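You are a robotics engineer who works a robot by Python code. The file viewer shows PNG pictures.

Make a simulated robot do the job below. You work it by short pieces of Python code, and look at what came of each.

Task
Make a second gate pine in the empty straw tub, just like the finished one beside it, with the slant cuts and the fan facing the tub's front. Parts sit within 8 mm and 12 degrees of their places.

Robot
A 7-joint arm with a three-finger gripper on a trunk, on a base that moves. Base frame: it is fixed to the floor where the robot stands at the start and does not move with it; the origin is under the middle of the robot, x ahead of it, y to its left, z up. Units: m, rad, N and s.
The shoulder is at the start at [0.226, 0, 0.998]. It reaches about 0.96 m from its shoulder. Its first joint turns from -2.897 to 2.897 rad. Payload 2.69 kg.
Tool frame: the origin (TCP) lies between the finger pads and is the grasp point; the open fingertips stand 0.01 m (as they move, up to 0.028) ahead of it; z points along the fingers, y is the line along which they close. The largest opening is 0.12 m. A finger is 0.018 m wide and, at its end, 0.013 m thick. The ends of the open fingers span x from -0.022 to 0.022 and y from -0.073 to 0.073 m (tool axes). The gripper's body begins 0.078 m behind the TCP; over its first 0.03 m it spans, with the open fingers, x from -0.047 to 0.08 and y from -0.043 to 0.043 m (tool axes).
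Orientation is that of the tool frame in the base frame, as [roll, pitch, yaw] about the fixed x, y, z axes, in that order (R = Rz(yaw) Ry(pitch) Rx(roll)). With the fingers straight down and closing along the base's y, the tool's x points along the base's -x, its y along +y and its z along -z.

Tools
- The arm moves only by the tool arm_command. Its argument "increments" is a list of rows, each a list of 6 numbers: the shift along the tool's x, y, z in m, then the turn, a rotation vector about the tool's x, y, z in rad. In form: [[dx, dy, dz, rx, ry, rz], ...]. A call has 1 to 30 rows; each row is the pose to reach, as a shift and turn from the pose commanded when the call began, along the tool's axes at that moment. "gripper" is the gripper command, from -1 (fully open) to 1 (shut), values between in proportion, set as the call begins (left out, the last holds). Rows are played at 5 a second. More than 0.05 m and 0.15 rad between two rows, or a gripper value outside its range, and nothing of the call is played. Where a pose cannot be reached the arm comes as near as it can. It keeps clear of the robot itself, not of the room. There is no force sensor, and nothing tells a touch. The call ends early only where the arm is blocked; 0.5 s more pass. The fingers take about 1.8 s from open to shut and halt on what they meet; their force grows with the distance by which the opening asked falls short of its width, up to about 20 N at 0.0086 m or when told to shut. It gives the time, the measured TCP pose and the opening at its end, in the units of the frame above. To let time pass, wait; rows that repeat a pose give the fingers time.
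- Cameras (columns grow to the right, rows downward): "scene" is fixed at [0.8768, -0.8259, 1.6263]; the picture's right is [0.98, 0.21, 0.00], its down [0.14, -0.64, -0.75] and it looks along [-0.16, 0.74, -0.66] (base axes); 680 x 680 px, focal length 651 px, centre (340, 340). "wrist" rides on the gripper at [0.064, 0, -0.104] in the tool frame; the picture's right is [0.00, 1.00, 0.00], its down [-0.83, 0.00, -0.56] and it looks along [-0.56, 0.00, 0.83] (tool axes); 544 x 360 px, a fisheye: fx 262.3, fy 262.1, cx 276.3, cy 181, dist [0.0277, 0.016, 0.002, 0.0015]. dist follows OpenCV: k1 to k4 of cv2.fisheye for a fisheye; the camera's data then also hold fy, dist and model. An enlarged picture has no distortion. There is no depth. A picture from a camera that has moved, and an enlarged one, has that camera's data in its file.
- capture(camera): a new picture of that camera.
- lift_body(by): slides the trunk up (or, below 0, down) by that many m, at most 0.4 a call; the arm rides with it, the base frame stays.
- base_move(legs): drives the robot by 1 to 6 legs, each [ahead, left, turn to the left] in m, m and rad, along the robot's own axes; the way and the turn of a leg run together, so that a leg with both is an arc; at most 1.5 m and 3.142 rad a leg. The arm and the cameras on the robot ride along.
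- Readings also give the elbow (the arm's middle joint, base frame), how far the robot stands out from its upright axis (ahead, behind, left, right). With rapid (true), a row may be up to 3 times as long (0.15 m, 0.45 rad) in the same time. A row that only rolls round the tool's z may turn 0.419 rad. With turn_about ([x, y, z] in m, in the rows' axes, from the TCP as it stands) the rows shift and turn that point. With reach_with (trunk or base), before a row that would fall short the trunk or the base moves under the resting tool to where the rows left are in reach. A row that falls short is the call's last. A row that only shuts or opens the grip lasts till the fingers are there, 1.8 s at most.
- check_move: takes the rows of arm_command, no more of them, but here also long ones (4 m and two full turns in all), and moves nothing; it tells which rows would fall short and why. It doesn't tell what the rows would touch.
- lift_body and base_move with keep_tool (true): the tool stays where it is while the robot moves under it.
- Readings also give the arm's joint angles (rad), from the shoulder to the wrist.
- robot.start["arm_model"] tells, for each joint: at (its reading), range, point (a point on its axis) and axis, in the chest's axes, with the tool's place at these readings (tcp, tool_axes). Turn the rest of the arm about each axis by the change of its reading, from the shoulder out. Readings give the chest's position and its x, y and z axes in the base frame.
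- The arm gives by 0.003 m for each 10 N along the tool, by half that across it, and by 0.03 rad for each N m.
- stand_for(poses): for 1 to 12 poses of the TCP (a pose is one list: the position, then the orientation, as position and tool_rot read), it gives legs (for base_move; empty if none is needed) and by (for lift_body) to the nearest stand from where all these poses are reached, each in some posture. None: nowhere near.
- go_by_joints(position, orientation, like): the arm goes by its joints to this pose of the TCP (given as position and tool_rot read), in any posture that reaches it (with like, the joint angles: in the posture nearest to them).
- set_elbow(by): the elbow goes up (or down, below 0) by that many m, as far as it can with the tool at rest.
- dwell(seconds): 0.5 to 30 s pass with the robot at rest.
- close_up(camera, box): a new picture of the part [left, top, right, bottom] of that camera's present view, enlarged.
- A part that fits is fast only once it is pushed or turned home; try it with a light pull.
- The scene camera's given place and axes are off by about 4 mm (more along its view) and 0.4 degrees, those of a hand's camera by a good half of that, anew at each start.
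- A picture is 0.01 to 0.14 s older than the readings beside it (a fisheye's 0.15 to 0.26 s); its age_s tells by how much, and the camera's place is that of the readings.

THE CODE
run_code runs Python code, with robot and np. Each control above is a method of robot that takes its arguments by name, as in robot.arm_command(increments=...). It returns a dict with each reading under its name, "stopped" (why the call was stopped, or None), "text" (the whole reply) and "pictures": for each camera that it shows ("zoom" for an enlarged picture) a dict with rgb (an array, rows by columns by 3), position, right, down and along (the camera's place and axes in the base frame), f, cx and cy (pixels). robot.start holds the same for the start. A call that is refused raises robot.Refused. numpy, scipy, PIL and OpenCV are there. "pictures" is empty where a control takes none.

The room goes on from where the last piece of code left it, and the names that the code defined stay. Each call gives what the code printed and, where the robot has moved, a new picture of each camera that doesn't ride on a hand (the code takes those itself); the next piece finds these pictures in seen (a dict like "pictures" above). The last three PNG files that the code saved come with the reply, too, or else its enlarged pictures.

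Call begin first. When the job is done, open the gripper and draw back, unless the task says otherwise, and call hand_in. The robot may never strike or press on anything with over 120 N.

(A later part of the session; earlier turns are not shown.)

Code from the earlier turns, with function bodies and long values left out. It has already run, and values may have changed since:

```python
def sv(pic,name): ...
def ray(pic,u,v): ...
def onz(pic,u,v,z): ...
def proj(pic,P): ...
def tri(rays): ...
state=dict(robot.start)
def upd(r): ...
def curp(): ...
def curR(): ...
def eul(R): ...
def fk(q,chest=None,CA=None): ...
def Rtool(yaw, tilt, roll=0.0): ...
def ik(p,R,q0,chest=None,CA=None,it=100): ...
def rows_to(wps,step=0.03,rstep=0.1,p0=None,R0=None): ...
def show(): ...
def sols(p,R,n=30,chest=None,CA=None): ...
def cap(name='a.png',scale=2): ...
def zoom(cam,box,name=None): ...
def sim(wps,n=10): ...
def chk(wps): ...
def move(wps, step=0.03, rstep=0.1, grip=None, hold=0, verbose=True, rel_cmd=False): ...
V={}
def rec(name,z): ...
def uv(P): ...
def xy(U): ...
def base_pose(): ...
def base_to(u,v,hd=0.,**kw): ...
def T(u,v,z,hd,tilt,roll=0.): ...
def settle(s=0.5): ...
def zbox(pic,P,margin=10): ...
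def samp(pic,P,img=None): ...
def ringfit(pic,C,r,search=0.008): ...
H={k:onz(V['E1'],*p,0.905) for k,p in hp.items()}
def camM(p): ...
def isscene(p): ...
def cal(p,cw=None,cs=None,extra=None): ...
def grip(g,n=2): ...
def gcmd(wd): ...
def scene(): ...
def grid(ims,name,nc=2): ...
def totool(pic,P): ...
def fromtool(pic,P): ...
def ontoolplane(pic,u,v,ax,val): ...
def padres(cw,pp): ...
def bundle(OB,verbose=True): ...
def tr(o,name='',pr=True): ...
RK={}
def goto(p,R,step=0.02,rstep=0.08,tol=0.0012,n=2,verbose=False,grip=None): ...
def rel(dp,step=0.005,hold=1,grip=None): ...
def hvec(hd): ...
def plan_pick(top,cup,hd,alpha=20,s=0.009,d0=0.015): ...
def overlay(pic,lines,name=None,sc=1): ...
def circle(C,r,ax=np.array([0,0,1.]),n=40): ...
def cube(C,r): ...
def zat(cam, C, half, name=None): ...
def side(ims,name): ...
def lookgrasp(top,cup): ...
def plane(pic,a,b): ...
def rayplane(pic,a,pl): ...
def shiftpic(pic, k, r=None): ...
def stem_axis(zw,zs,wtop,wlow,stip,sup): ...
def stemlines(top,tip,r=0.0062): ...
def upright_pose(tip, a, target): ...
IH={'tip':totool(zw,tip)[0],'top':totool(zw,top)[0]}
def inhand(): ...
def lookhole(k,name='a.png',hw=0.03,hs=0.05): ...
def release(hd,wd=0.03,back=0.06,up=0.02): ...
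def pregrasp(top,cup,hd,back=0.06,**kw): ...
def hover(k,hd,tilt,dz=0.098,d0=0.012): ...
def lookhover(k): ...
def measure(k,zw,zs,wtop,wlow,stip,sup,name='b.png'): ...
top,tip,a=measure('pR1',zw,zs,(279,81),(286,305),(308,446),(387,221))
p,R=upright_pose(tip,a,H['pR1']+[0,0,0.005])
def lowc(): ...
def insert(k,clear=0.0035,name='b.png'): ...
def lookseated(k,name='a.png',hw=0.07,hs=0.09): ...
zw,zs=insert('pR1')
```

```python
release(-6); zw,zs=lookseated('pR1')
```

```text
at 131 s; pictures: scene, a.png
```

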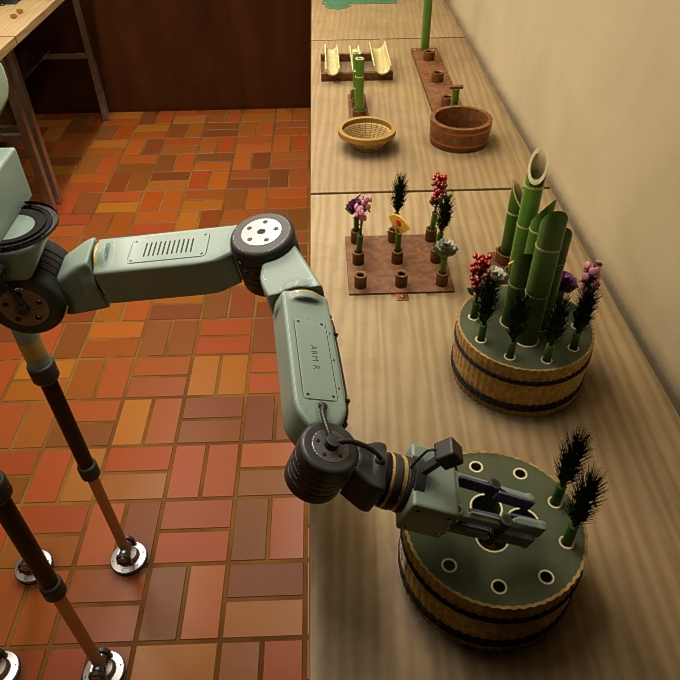

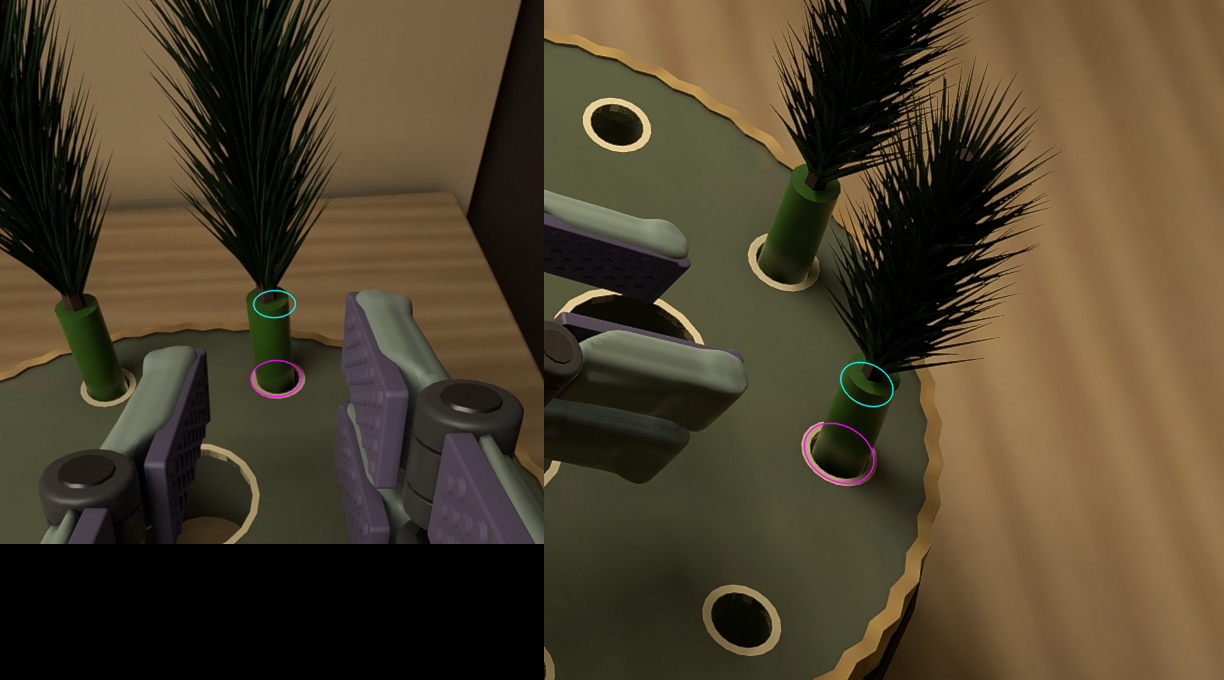

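```python
wps=[T(0.76,-0.55,1.04,-10,19),T(0.62,-0.25,1.08,-30,20),T(0.58,-0.05,1.08,-45,24)]
sim(wps);chk(wps)
move(wps,grip=gcmd(0.032))
base_to(-0.02,0.15); show()
pg,Rg,h,l=pregrasp(RK['top12'],RK['cup12'],-65,s=0.0145,d0=0.014)
wps=[T(0.70,0.36,1.06,-60,24),(pg-0.09*h+[0,0,0.05],Rg)]
sim(wps);chk(wps)
```

```text
[-0.2384  1.832   1.5424  1.9506  2.5597  1.5085 -1.6238] 0.0 [ 0.5746 -0.0097  1.133 ]
[-1.5784  1.6565  1.086   2.5656  1.9263  0.7544 -0.877 ] 0.0263 [0.19   0.2114 1.0863]
[-1.8604  1.3205  1.0058  2.1757  0.9427  1.1318  0.4618] 0.0 [0.0948 0.1764 0.9682]
would fall short: row 4, 5 (row 4: joint 4 at its end (1 is at the shoulder); short by 0.092 m and 0.087 rad; another posture of the arm reaches the last pose; with reach_with the robot looks for a place from which the rows are in reach)
err mm [ 142.4563 -255.006    -9.6   ] deg [-1.4568 -3.7026 20.1117]
t 134.7 p [ 0.717  -0.1612  1.0704] rot [ 3.139 -1.221 -0.184] open 0.0323 q [-1.159  1.723  1.169  2.56   2.274  1.086 -1.272] elbow [0.3385, 0.2009, 1.1057] base [0.0304, -0.1974, 0.247]
base uv [-0.0186  0.1532  0.    ] -0.07204556711077899 stopped None
t 137.8 p [0.6299 0.1791 1.0699] rot [ 3.137 -1.222 -0.183] open 0.0323 q [-1.161  1.723  1.169  2.559  2.274  1.086 -1.272] elbow [0.2511, 0.5428, 1.1048] base [-0.0523, 0.1419, 0.243]
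grasp [0.8041 0.2589 0.87  ] lean 4.060365960358483
[-1.4781  1.4012  1.0673  1.5546  0.8204  1.3713  0.9047] 0.0 [0.14   0.5576 0.9918]
[-1.315   1.2459  1.2016  1.3616  0.9229  1.3638  1.1661] 0.0 [0.2004 0.5442 0.9329]
every row is in reach
at 138 s; pictures: scene
```

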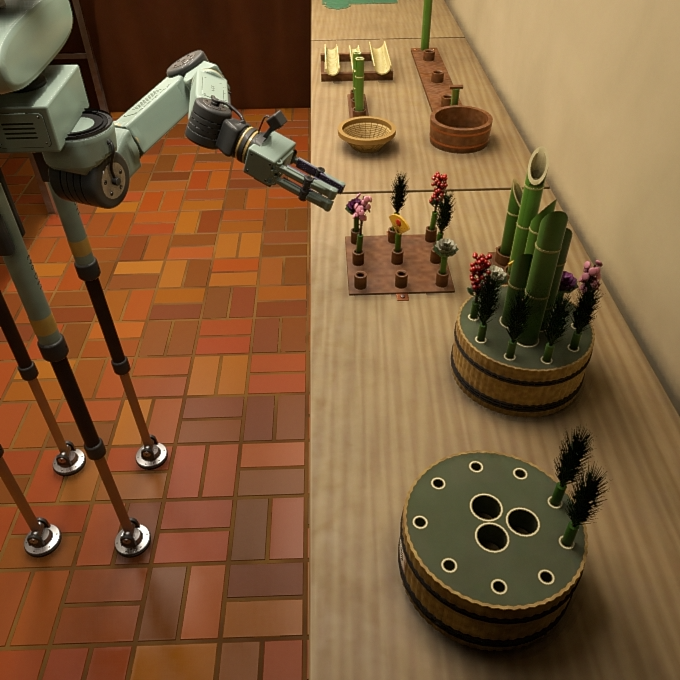

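```python
_move=move
def move(wps,check=True,**kw):
    far=sum(np.linalg.norm(np.array(a[0])-np.array(b[0])) for a,b in zip([(curp(),)]+list(wps[:-1]),wps))
    if check and far>0.03:
        rows=rows_to(wps,step=0.12,rstep=0.4)
        t=robot.check_move(increments=rows)['text']
        if 'every row is in reach' not in t: raise RuntimeError('not played: '+t)
    r=_move(wps,**kw)
    if np.linalg.norm(curp()-wps[-1][0])>0.015: print(r['text']); raise RuntimeError('fell short')
    return r
move(wps); settle()
rec('B0',cap('a.png'))
rec('B0z',zat('wrist',(RK['top12']+RK['cup12'])/2,0.05,'b.png'))
```

```text
err mm [0.6584 1.6853 1.6279] deg [-0.1402 -0.1923  0.1717]
t 142.5 p [0.6598 0.5197 0.9216] rot [-3.139 -1.155 -0.886] open 0.0323 q [-1.3    1.215  1.157  1.356  0.967  1.388  1.15 ] elbow [0.2062, 0.5405, 0.9294] base [-0.0522, 0.1414, 0.243]
at 143 s; pictures: scene, a.png, b.png
```

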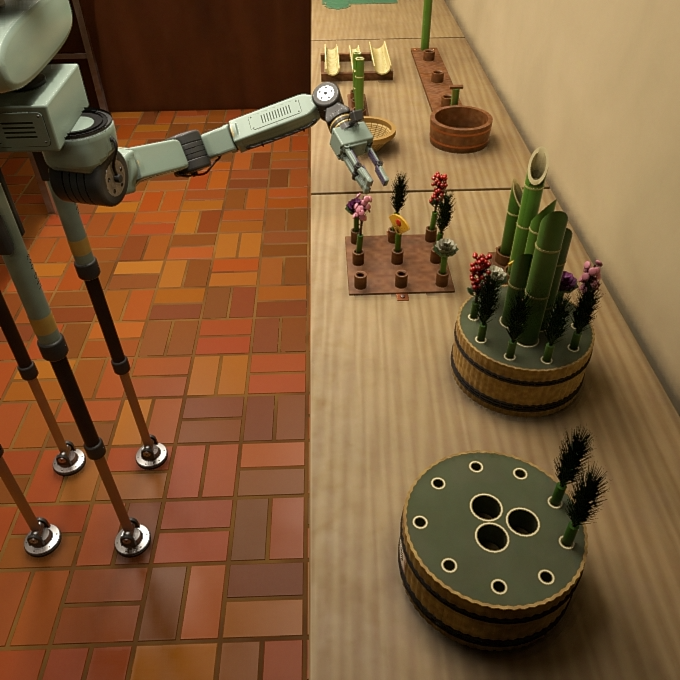

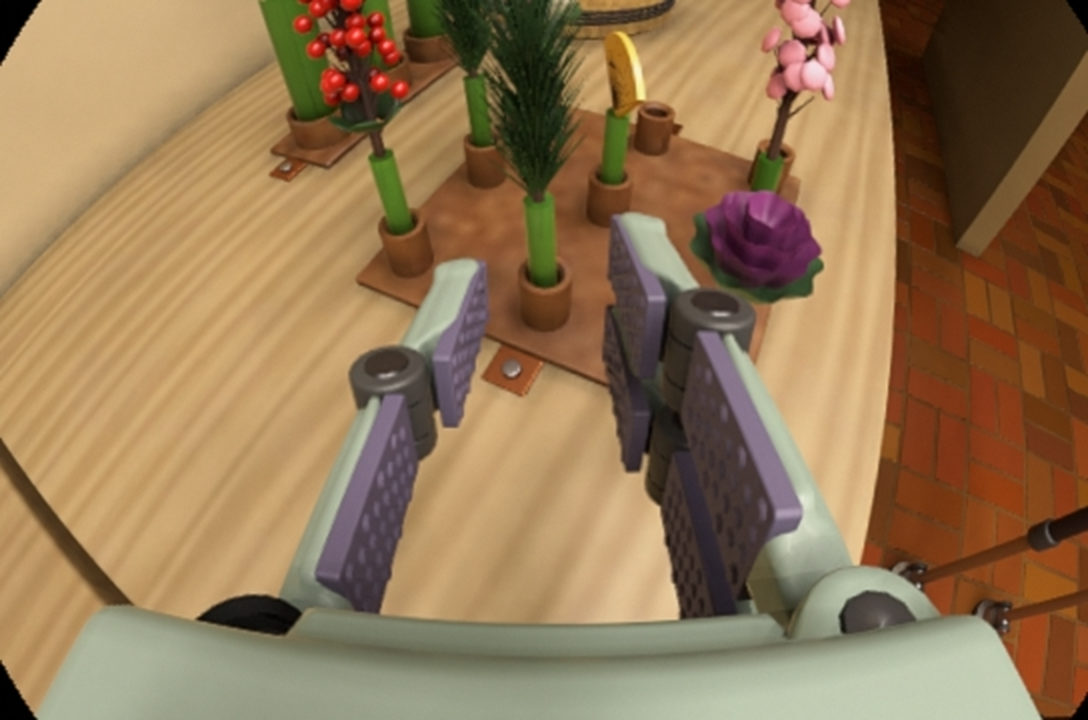

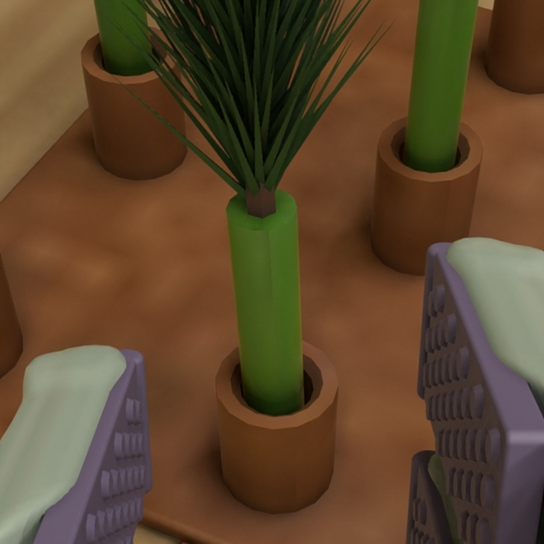

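```python
print(proj(cal(V['B0z']),[RK['top12'],RK['cup12']]))
RK['top12']=tr([('SR2',312,140),('A0y',285,191),('R5a',193,9),('B0z',262,209)],'top12')
RK['cup12']=tr([('SR2',294,233),('A0y',329,259),('R5a',205,95),('B0z',277,384)],'cup12')
rec('B0b',zat('wrist',xy([0.893,0.21,0.87]),0.07,'b.png'))
rec('B0f',zat('wrist',xy([0.808,0.165,0.88]),0.05,'c.png'))
pg,Rg,h,l=pregrasp(RK['top12'],RK['cup12'],-65,s=0.0145,d0=0.014)
goto(pg-0.045*h+[0,0,0.003],Rg,verbose=True)
goto(pg,Rg,step=0.01,verbose=True); settle(); show()
zw,zs=lookgrasp(RK['top12'],RK['cup12'])
```

```text
[[260.8919 198.2645]
 [283.9796 368.7117]]
top12 [0.8139 0.2487 0.8781] [0.3 0.4 1.4 1.2]
cup12 [0.8092 0.2512 0.836 ] [1.2 0.3 2.  1.4]
grasp [0.8051 0.2599 0.8693] lean 4.394221040464513
goto err mm [-0.2  0.1 -1.6] deg [ 0.2  -0.22  0.23]
goto err mm [-1.6  1.  -0.7] deg [-0.4   0.14  0.31]
t 148.7 p [0.7152 0.4506 0.8686] rot [ 3.124 -1.149 -0.867] open 0.0323 q [-1.203  1.136  1.227  1.407  1.059  1.229  1.119] elbow [0.2375, 0.5241, 0.8993] base [-0.0522, 0.1414, 0.243]
at 149 s; pictures: scene, b.png, c.png, a.png
```

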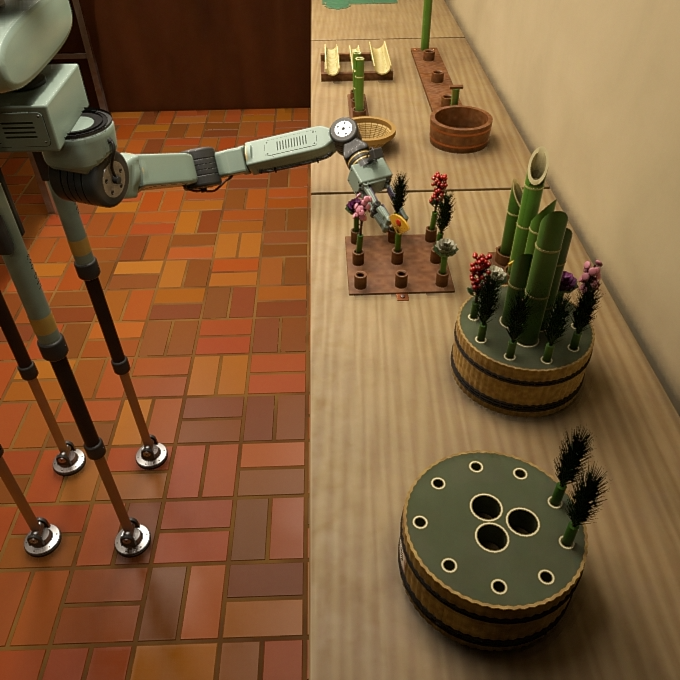

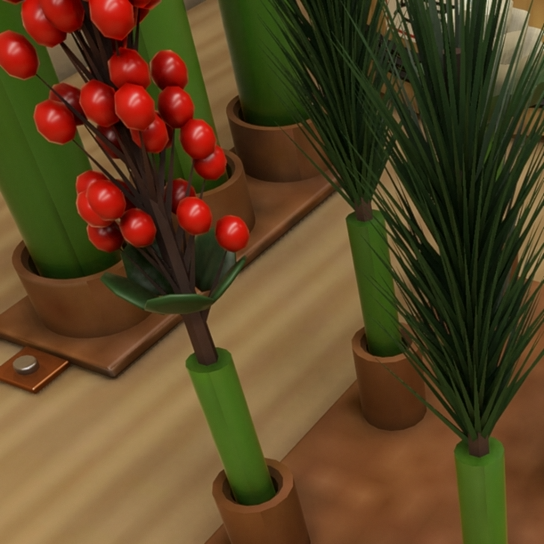

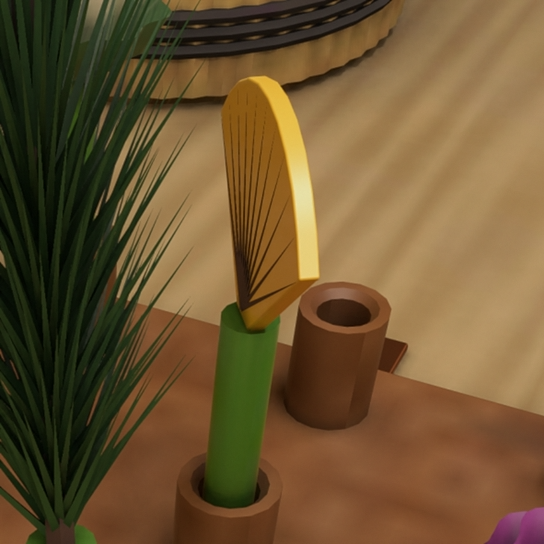

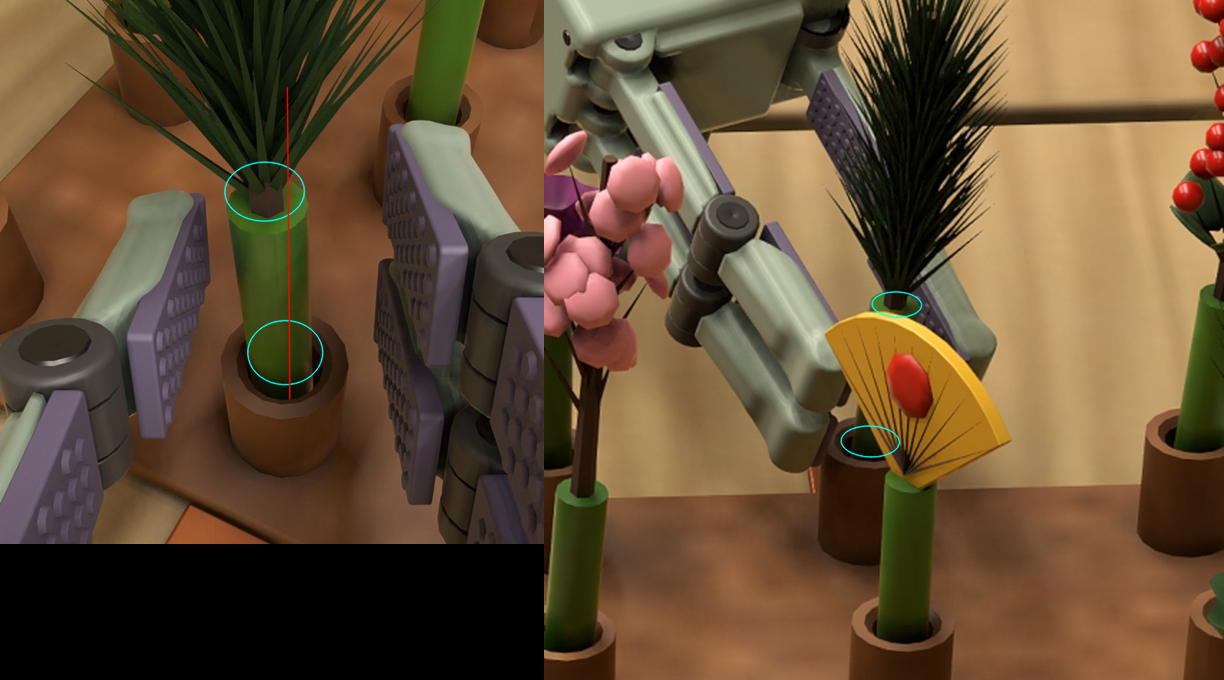

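```python
def closelift(top,cup,h,lift=0.06,force=0.005):
    grip(gcmd(0.017)); grip(gcmd(force),n=4); settle(); print(state['opening'])
    zw1=zat('wrist',(top+cup)/2,0.045)
    rel(0.001*h+[0,0,0.025],step=0.005,hold=0); rel(0.001*h+[0,0,lift-0.025],step=0.008); settle(); print(state['opening'])
    C=curp()+0.015*curR()[:,2]+[0,0,-0.025]
    zw=zat('wrist',C,0.05); zs=zat('scene',C+[0,0,0.04],0.11); side([zw1['rgb'],zw['rgb'],zs['rgb']],'a.png'); return zw,zs
rel(0.0007*l)
zw,zs=closelift(RK['top12'],RK['cup12'],h)
```

```text
0.0129
0.0129
at 156 s; pictures: scene, a.png
```

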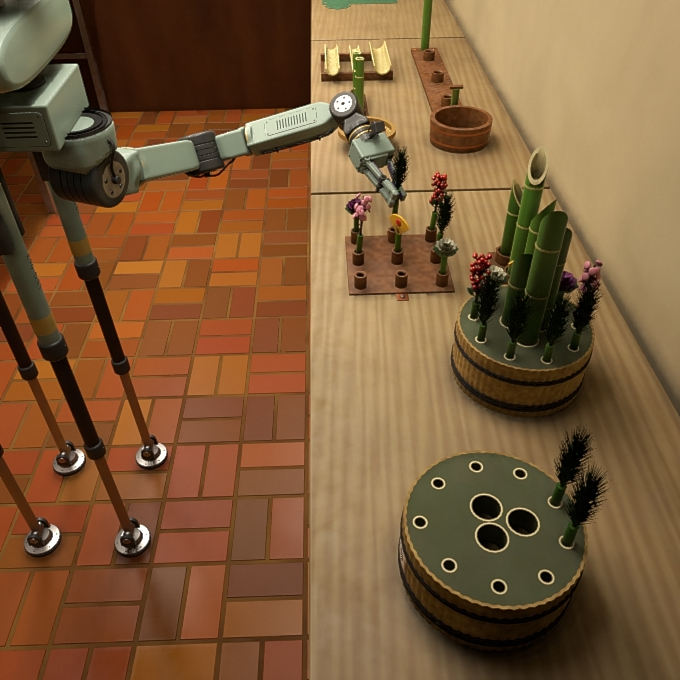

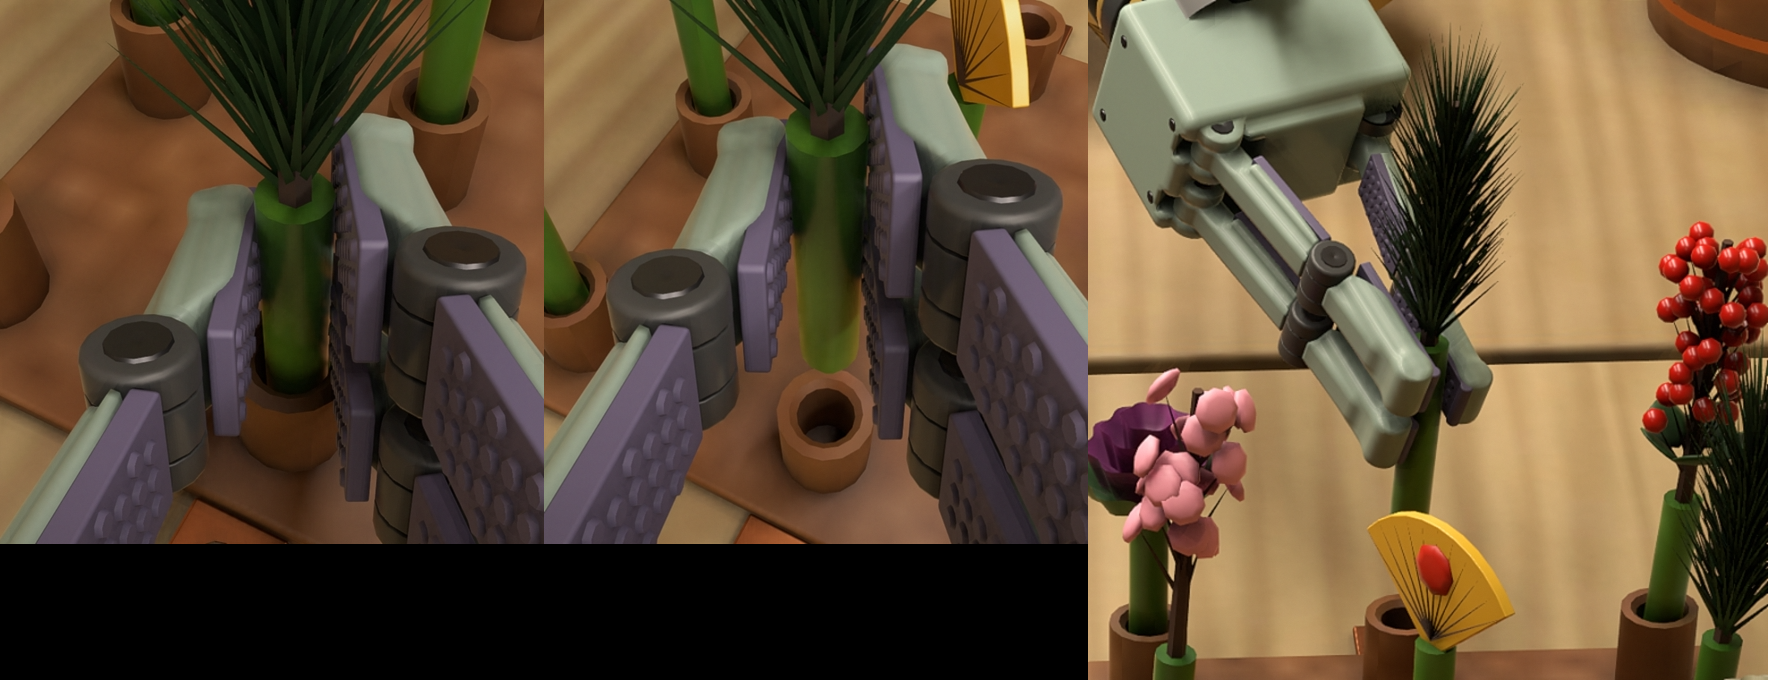

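```python
wps=[(curp()-0.02*h+[0,0,0.08],curR()),T(0.78,0.28,1.11,-55,22),T(0.70,0.12,1.10,-15,20)]
sim(wps); move(wps,step=0.025)
base_to(-0.02,-0.27)
wps=[T(0.76,-0.58,1.04,-10,20),T(0.83,-0.625,1.015,-10,20),hover('pR2',-10,20)]
sim(wps); move(wps,step=0.025); settle(); print(state['opening'])
zw,zs=lookhover('pR2')
```

```text
[-1.194   1.3519  1.1115  1.3999  0.9337  1.3031  0.9614] 0.0001 [0.2424 0.5463 0.9754]
[-1.281   1.4714  1.0363  1.5467  0.9366  1.1659  0.6998] 0.0 [0.2109 0.5569 1.0205]
[-1.4387  1.923   1.18    2.4425  2.1818  0.8462 -1.2936] 0.0001 [0.1593 0.5333 1.1752]
err mm [-2.0749  0.4514 -2.4   ] deg [ 0.3015 -0.1371 -0.2509]
t 159.5 p [0.6471 0.2885 1.0976] rot [-3.126 -1.224 -0.033] open 0.0129 q [-1.421  1.878  1.176  2.447  2.189  0.881 -1.26 ] elbow [0.1646, 0.5363, 1.1606] base [-0.0522, 0.1414, 0.243]
base uv [-0.0197 -0.2682  0.    ] 0.016890214527534853 stopped None
[-0.3583  1.9819  1.6016  2.0283  2.4575  1.3911 -1.7242] 0.0 [ 0.5581 -0.0499  1.1811]
[-0.1992  1.9011  1.7075  1.7389  2.5217  1.2689 -1.6604] 0.0 [ 0.5901 -0.0928  1.1504]
[-0.1512  1.8627  1.7382  1.5603  2.5305  1.1568 -1.5934] 0.0001 [ 0.5992 -0.1066  1.1361]
err mm [0.8067 1.7441 2.4655] deg [ 0.0559 -0.0688  0.1222]
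t 168.0 p [ 1.0089 -0.394   1.0119] rot [-3.139 -1.223  0.073] open 0.0129 q [-0.164  1.808  1.672  1.56   2.566  1.189 -1.536] elbow [0.6039, -0.1, 1.1189] base [0.0432, -0.2641, 0.248]
0.0129
at 169 s; pictures: scene, a.png
```

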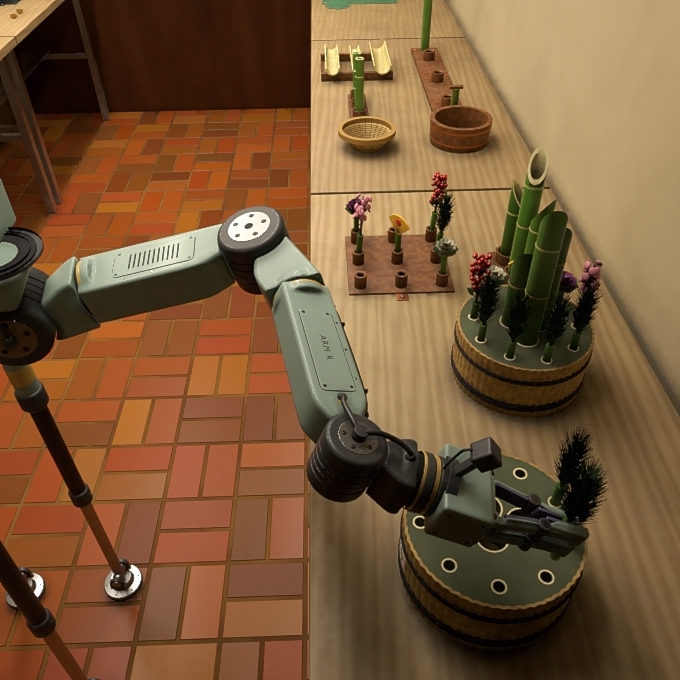

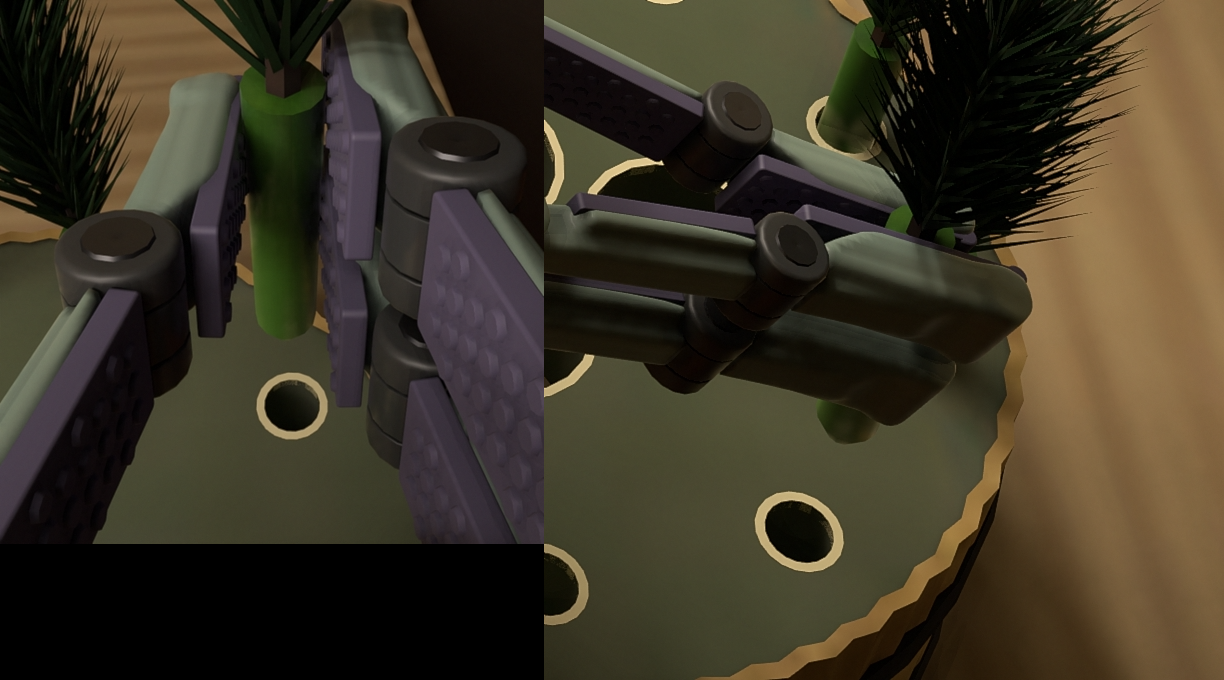

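```python
top,tip,a=measure('pR2',zw,zs,(283,88),(285,315),(300,432),(376,230))
assert abs(a[2])>0.99
p,R=upright_pose(tip,a,H['pR2']+[0,0,0.005])
goto(p,R,step=0.01,verbose=True,n=1); settle()
zw,zs=lookhole('pR2')
```

```text
wrist shift [-1.8449  1.7648  0.    ] 3.055704488367519e-05
scene shift [-0.0637  0.1058  0.    ] 3.742896443382426e-05
L 0.07231415586013357 axis [-0.4184  0.2131] tip-hole [ 2.2625  1.2741 37.7647]
{'tip': array([-0.0545,  0.0002,  0.0337]), 'top': array([ 0.0133, -0.    ,  0.0085])}
goto err mm [-0.1 -0.4 -0.1] deg [ 0.23  0.14 -0.18]
tip-hole [-0.3037 -0.1069  4.7384]
at 171 s; pictures: scene, b.png, a.png
```

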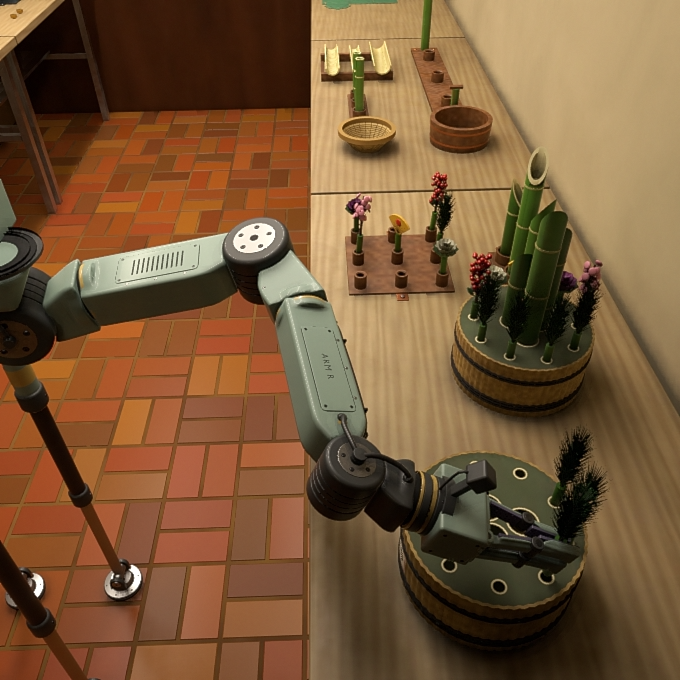

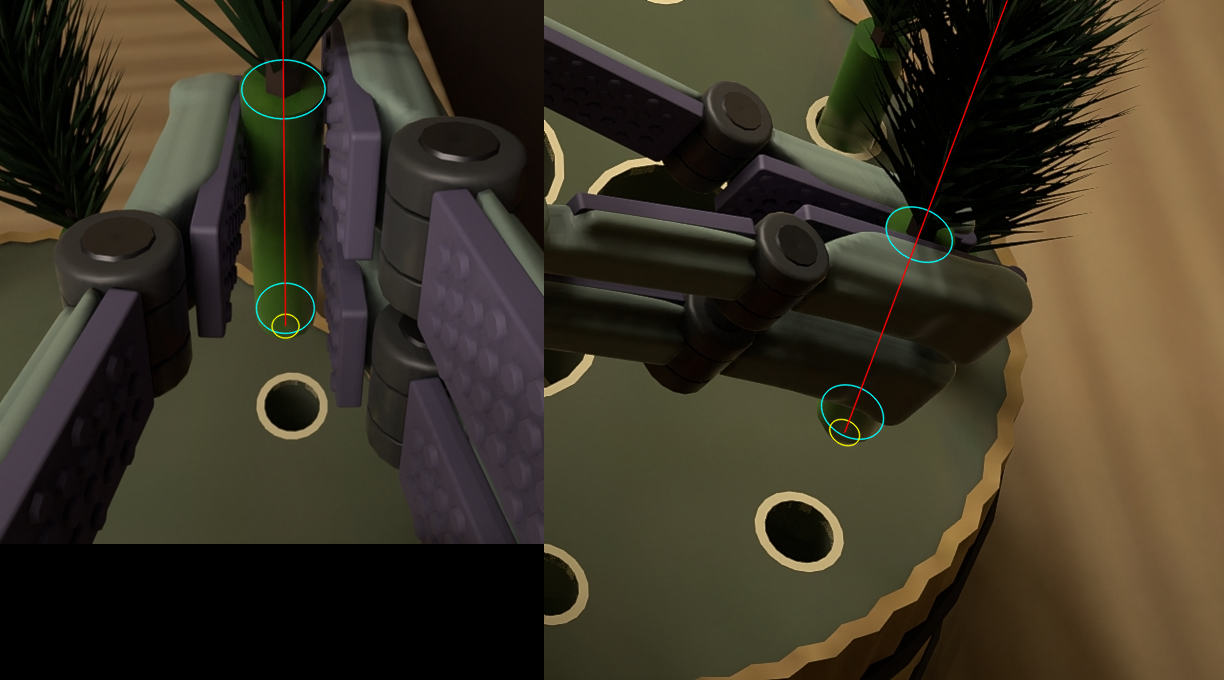

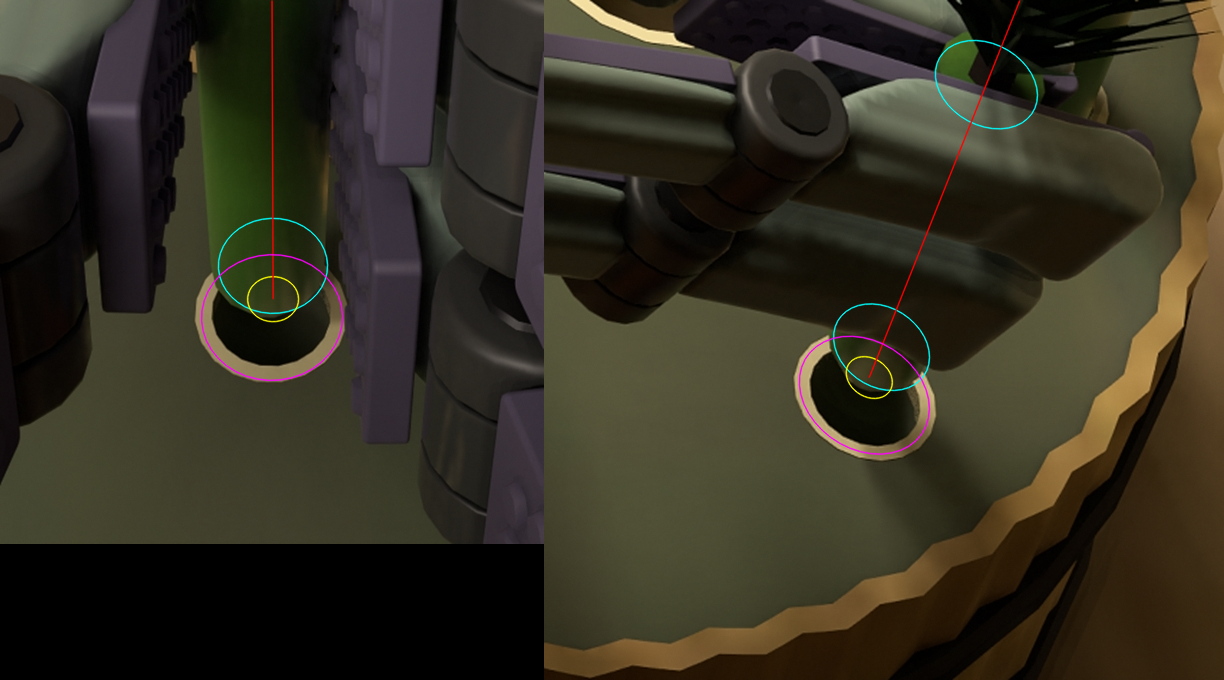

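```python
o0=state['opening']
zw,zs=insert('pR2')
assert abs(state['opening']-o0)<0.0008 and lowc()<0.006
release(-10); zw,zs=lookseated('pR2')
```

```text
open 0.0129 low 0.003757327944655775
tip-hole [ -0.1592   1.4458 -28.5491]
at 177 s; pictures: scene, b.png, a.png
```

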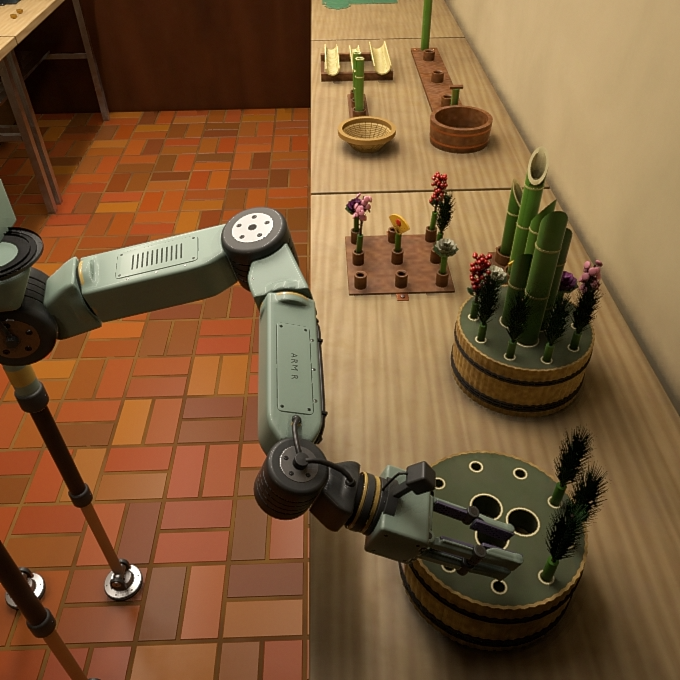

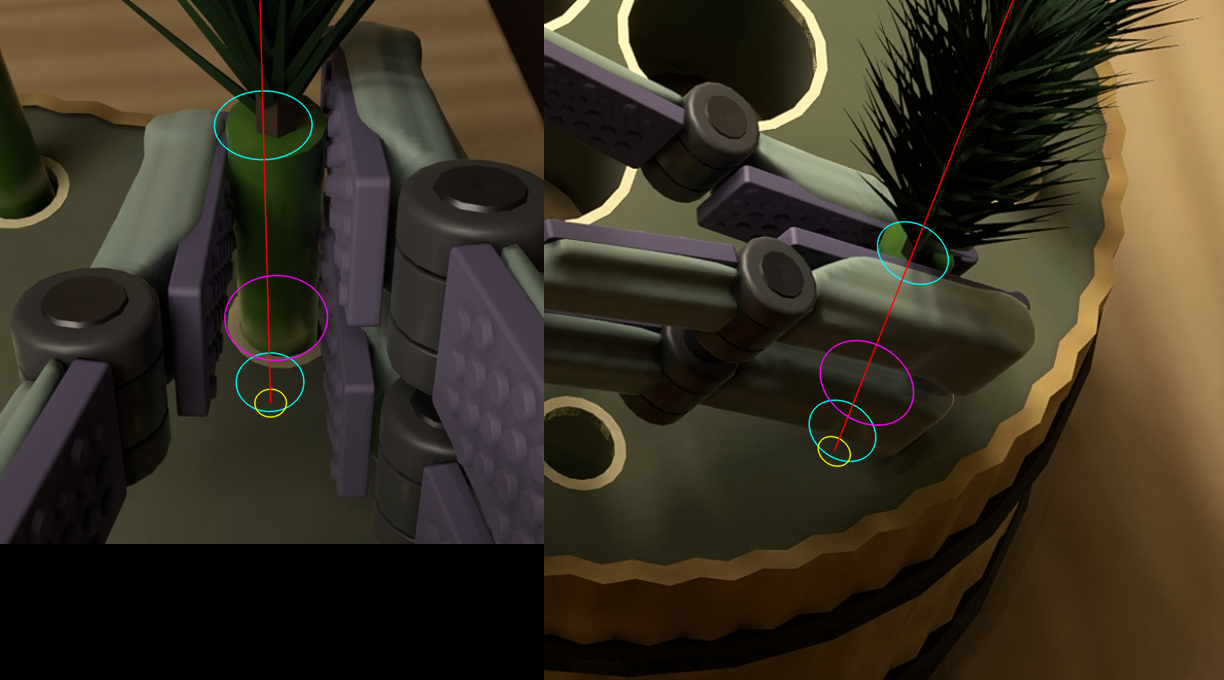

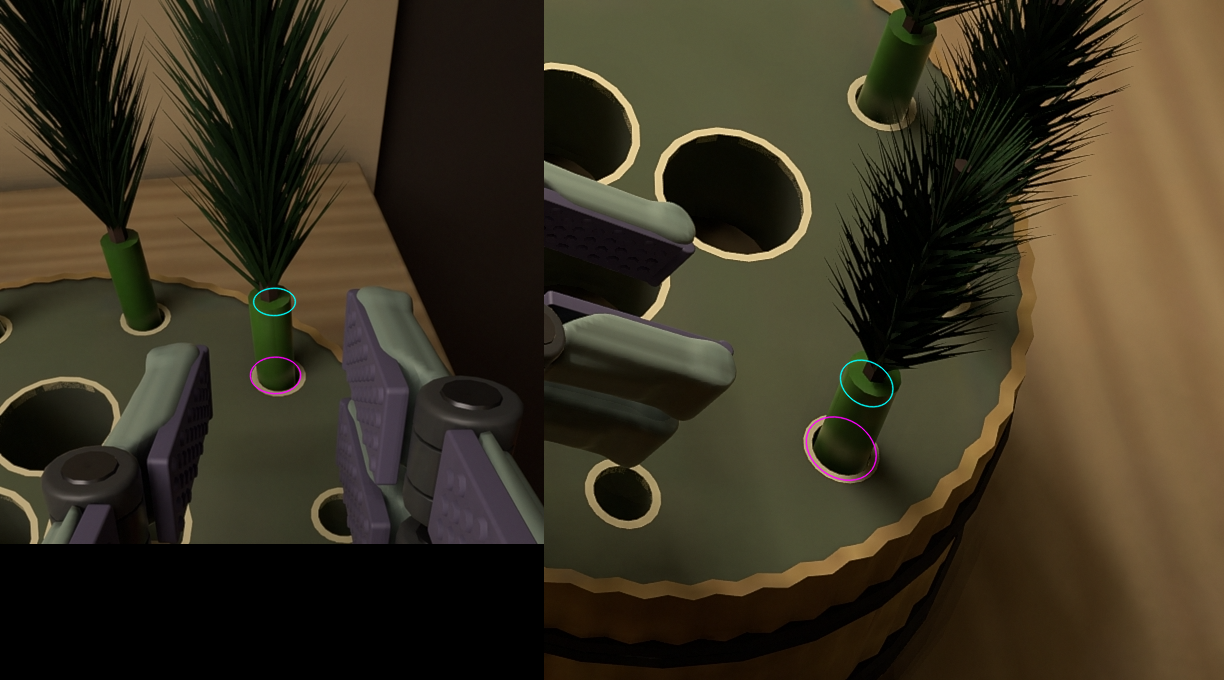

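```python
wps=[T(0.76,-0.60,1.06,-10,20),T(0.70,-0.35,1.22,-20,30)]
sim(wps); move(wps,grip=gcmd(0.06))
base_to(-0.02,0.14); base_to(0.23,0.14); show()
wps=[T(1.0,0.10,1.20,-10,45)]
sim(wps); move(wps); settle()
rec('PA',cap('a.png'))
```

```text
[-0.3043  1.9207  1.5216  1.9702  2.4578  1.4583 -1.6269] 0.0 [ 0.5732 -0.0618  1.1613]
[-1.0733  1.871   0.8263  2.0785  1.689   1.31   -0.8523] 0.0 [0.3756 0.1111 1.1656]
err mm [-0.4693 -0.1093 -3.8   ] deg [-0.2262 -0.0815 -0.02  ]
t 180.9 p [ 0.764  -0.1677  1.2162] rot [ 3.134 -1.049 -0.095] open 0.0602 q [-1.028  1.806  0.799  2.093  1.737  1.375 -0.845] elbow [0.3919, 0.1133, 1.1445] base [0.0432, -0.2641, 0.248]
base uv [-0.019   0.1392  0.    ] 0.01133613474405975 stopped None
base uv [0.2231 0.1398 0.    ] 0.09472518445927046 stopped None
t 186.7 p [0.8979 0.2892 1.2172] rot [ 3.134 -1.049 -0.093] open 0.0602 q [-1.028  1.806  0.801  2.093  1.737  1.377 -0.846] elbow [0.5246, 0.5694, 1.1465] base [0.1842, 0.1911, 0.248]
[-0.9357  1.9217  0.9363  1.7812  1.6323  1.5292 -0.7809] 0.0 [0.5525 0.5421 1.1804]
err mm [-0.5146 -0.9519  0.6   ] deg [ 0.2323 -0.0756 -0.0771]
t 188.4 p [0.9444 0.3413 1.2006] rot [-3.136 -0.787  0.068] open 0.0602 q [-0.939  1.925  0.939  1.782  1.63   1.525 -0.778] elbow [0.5518, 0.5441, 1.1795] base [0.1844, 0.1891, 0.248]
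at 189 s; pictures: scene, a.png
```

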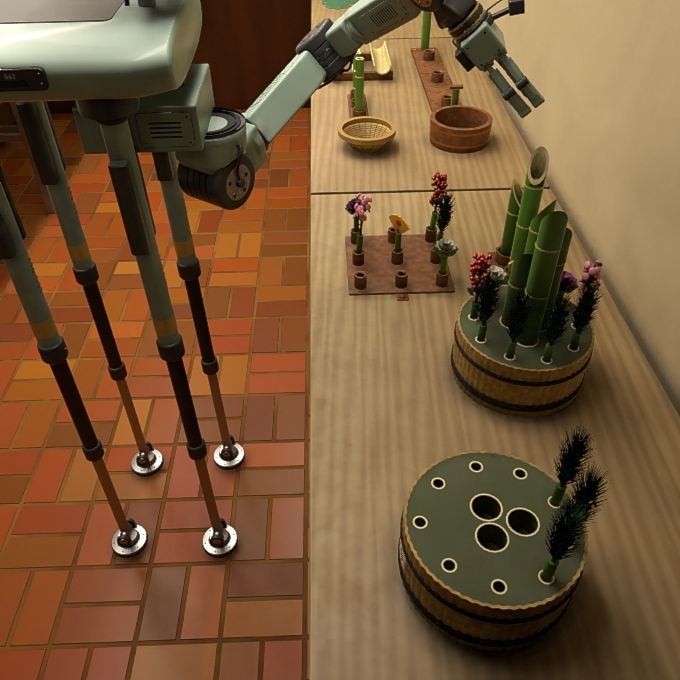

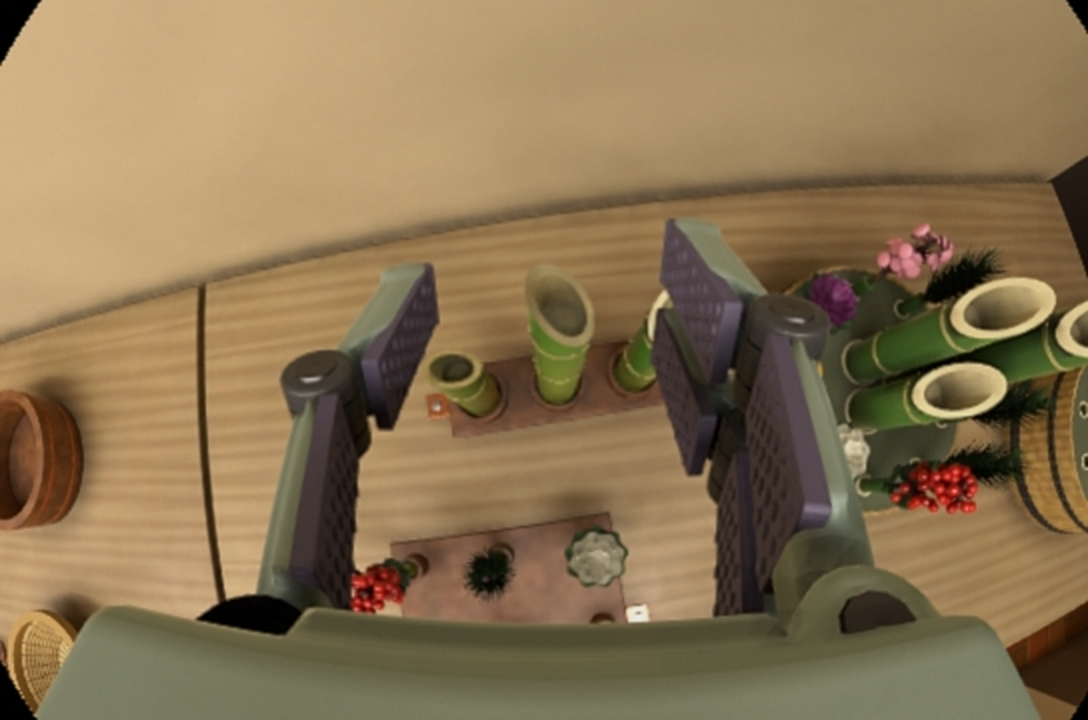

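```python
grip(-1); settle()
rec('PAs',zat('wrist',xy([1.047,0.168,0.955]),0.045))
rec('PAt',zat('wrist',xy([1.047,0.084,1.06]),0.045))
rec('PAm',zat('wrist',xy([1.047,0.005,1.01]),0.045))
grid([V[k]['rgb'] for k in('PAs','PAt','PAm')],'a.png',3)
wps=[T(1.04,0.17,1.17,0,65),T(1.06,0.19,1.10,30,80)]
sim(wps);chk(wps)
```

```text
[-0.8208  1.982   1.0943  1.376   1.5035  1.7463 -0.6488] 0.0 [0.5847 0.515  1.196 ]
[-0.6639  1.9568  1.2895  1.1271  1.4814  1.8907 -1.0345] 0.0 [0.6303 0.4866 1.1819]
every row is in reach
at 191 s; pictures: scene, a.png
```

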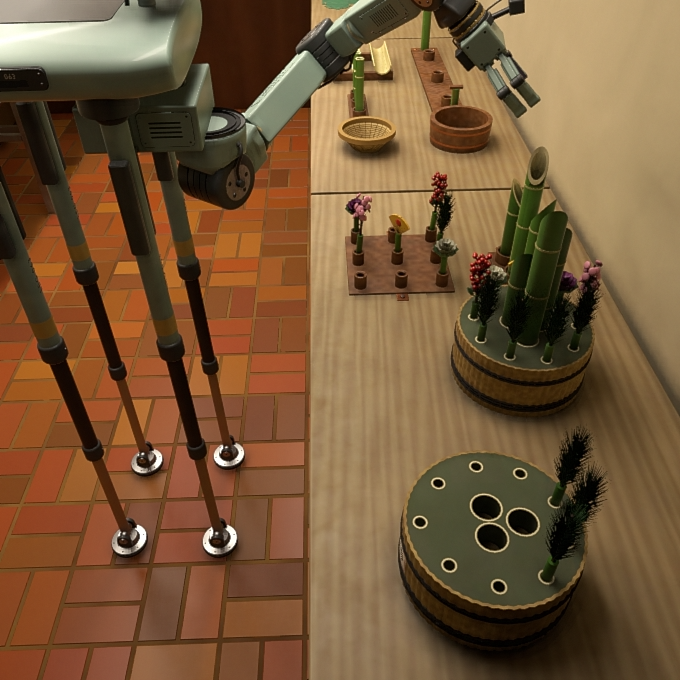

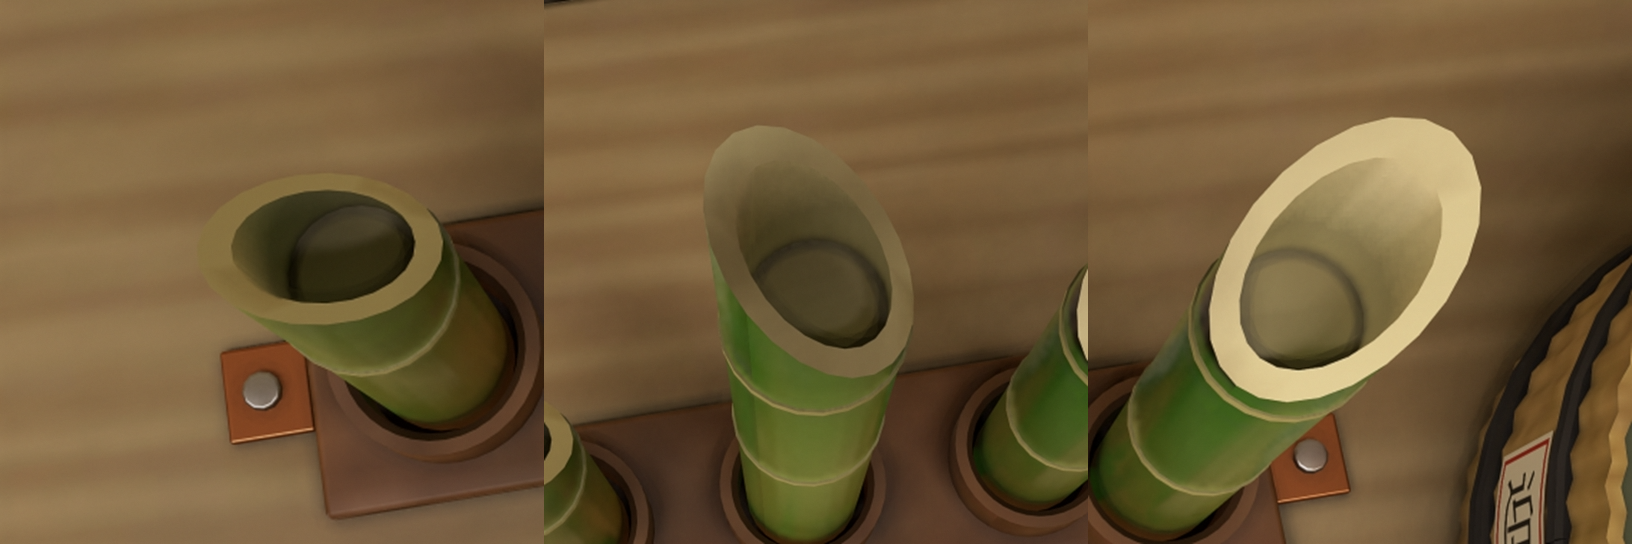

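```python
move([T(1.055,0.15,1.155,5,76)]); settle()
rec('PB',cap('b.png'))
rec('PBs',zat('wrist',xy([1.047,0.168,0.955]),0.045))
rec('PBt',zat('wrist',xy([1.047,0.084,1.06]),0.045))
rec('PBm',zat('wrist',xy([1.047,0.005,1.01]),0.045))
grid([V[k]['rgb'] for k in('PBs','PBt','PBm')],'a.png',3)
```

```text
err mm [-1.0687  0.2839  0.    ] deg [ 0.0059  0.0837 -0.1696]
t 192.7 p [0.9849 0.4045 1.155 ] rot [-3.141 -0.243  0.332] open 0.1199 q [-0.641  2.018  1.213  1.124  1.445  1.873 -0.656] elbow [0.6293, 0.4762, 1.2053] base [0.1844, 0.1891, 0.248]
at 193 s; pictures: scene, b.png, a.png
```

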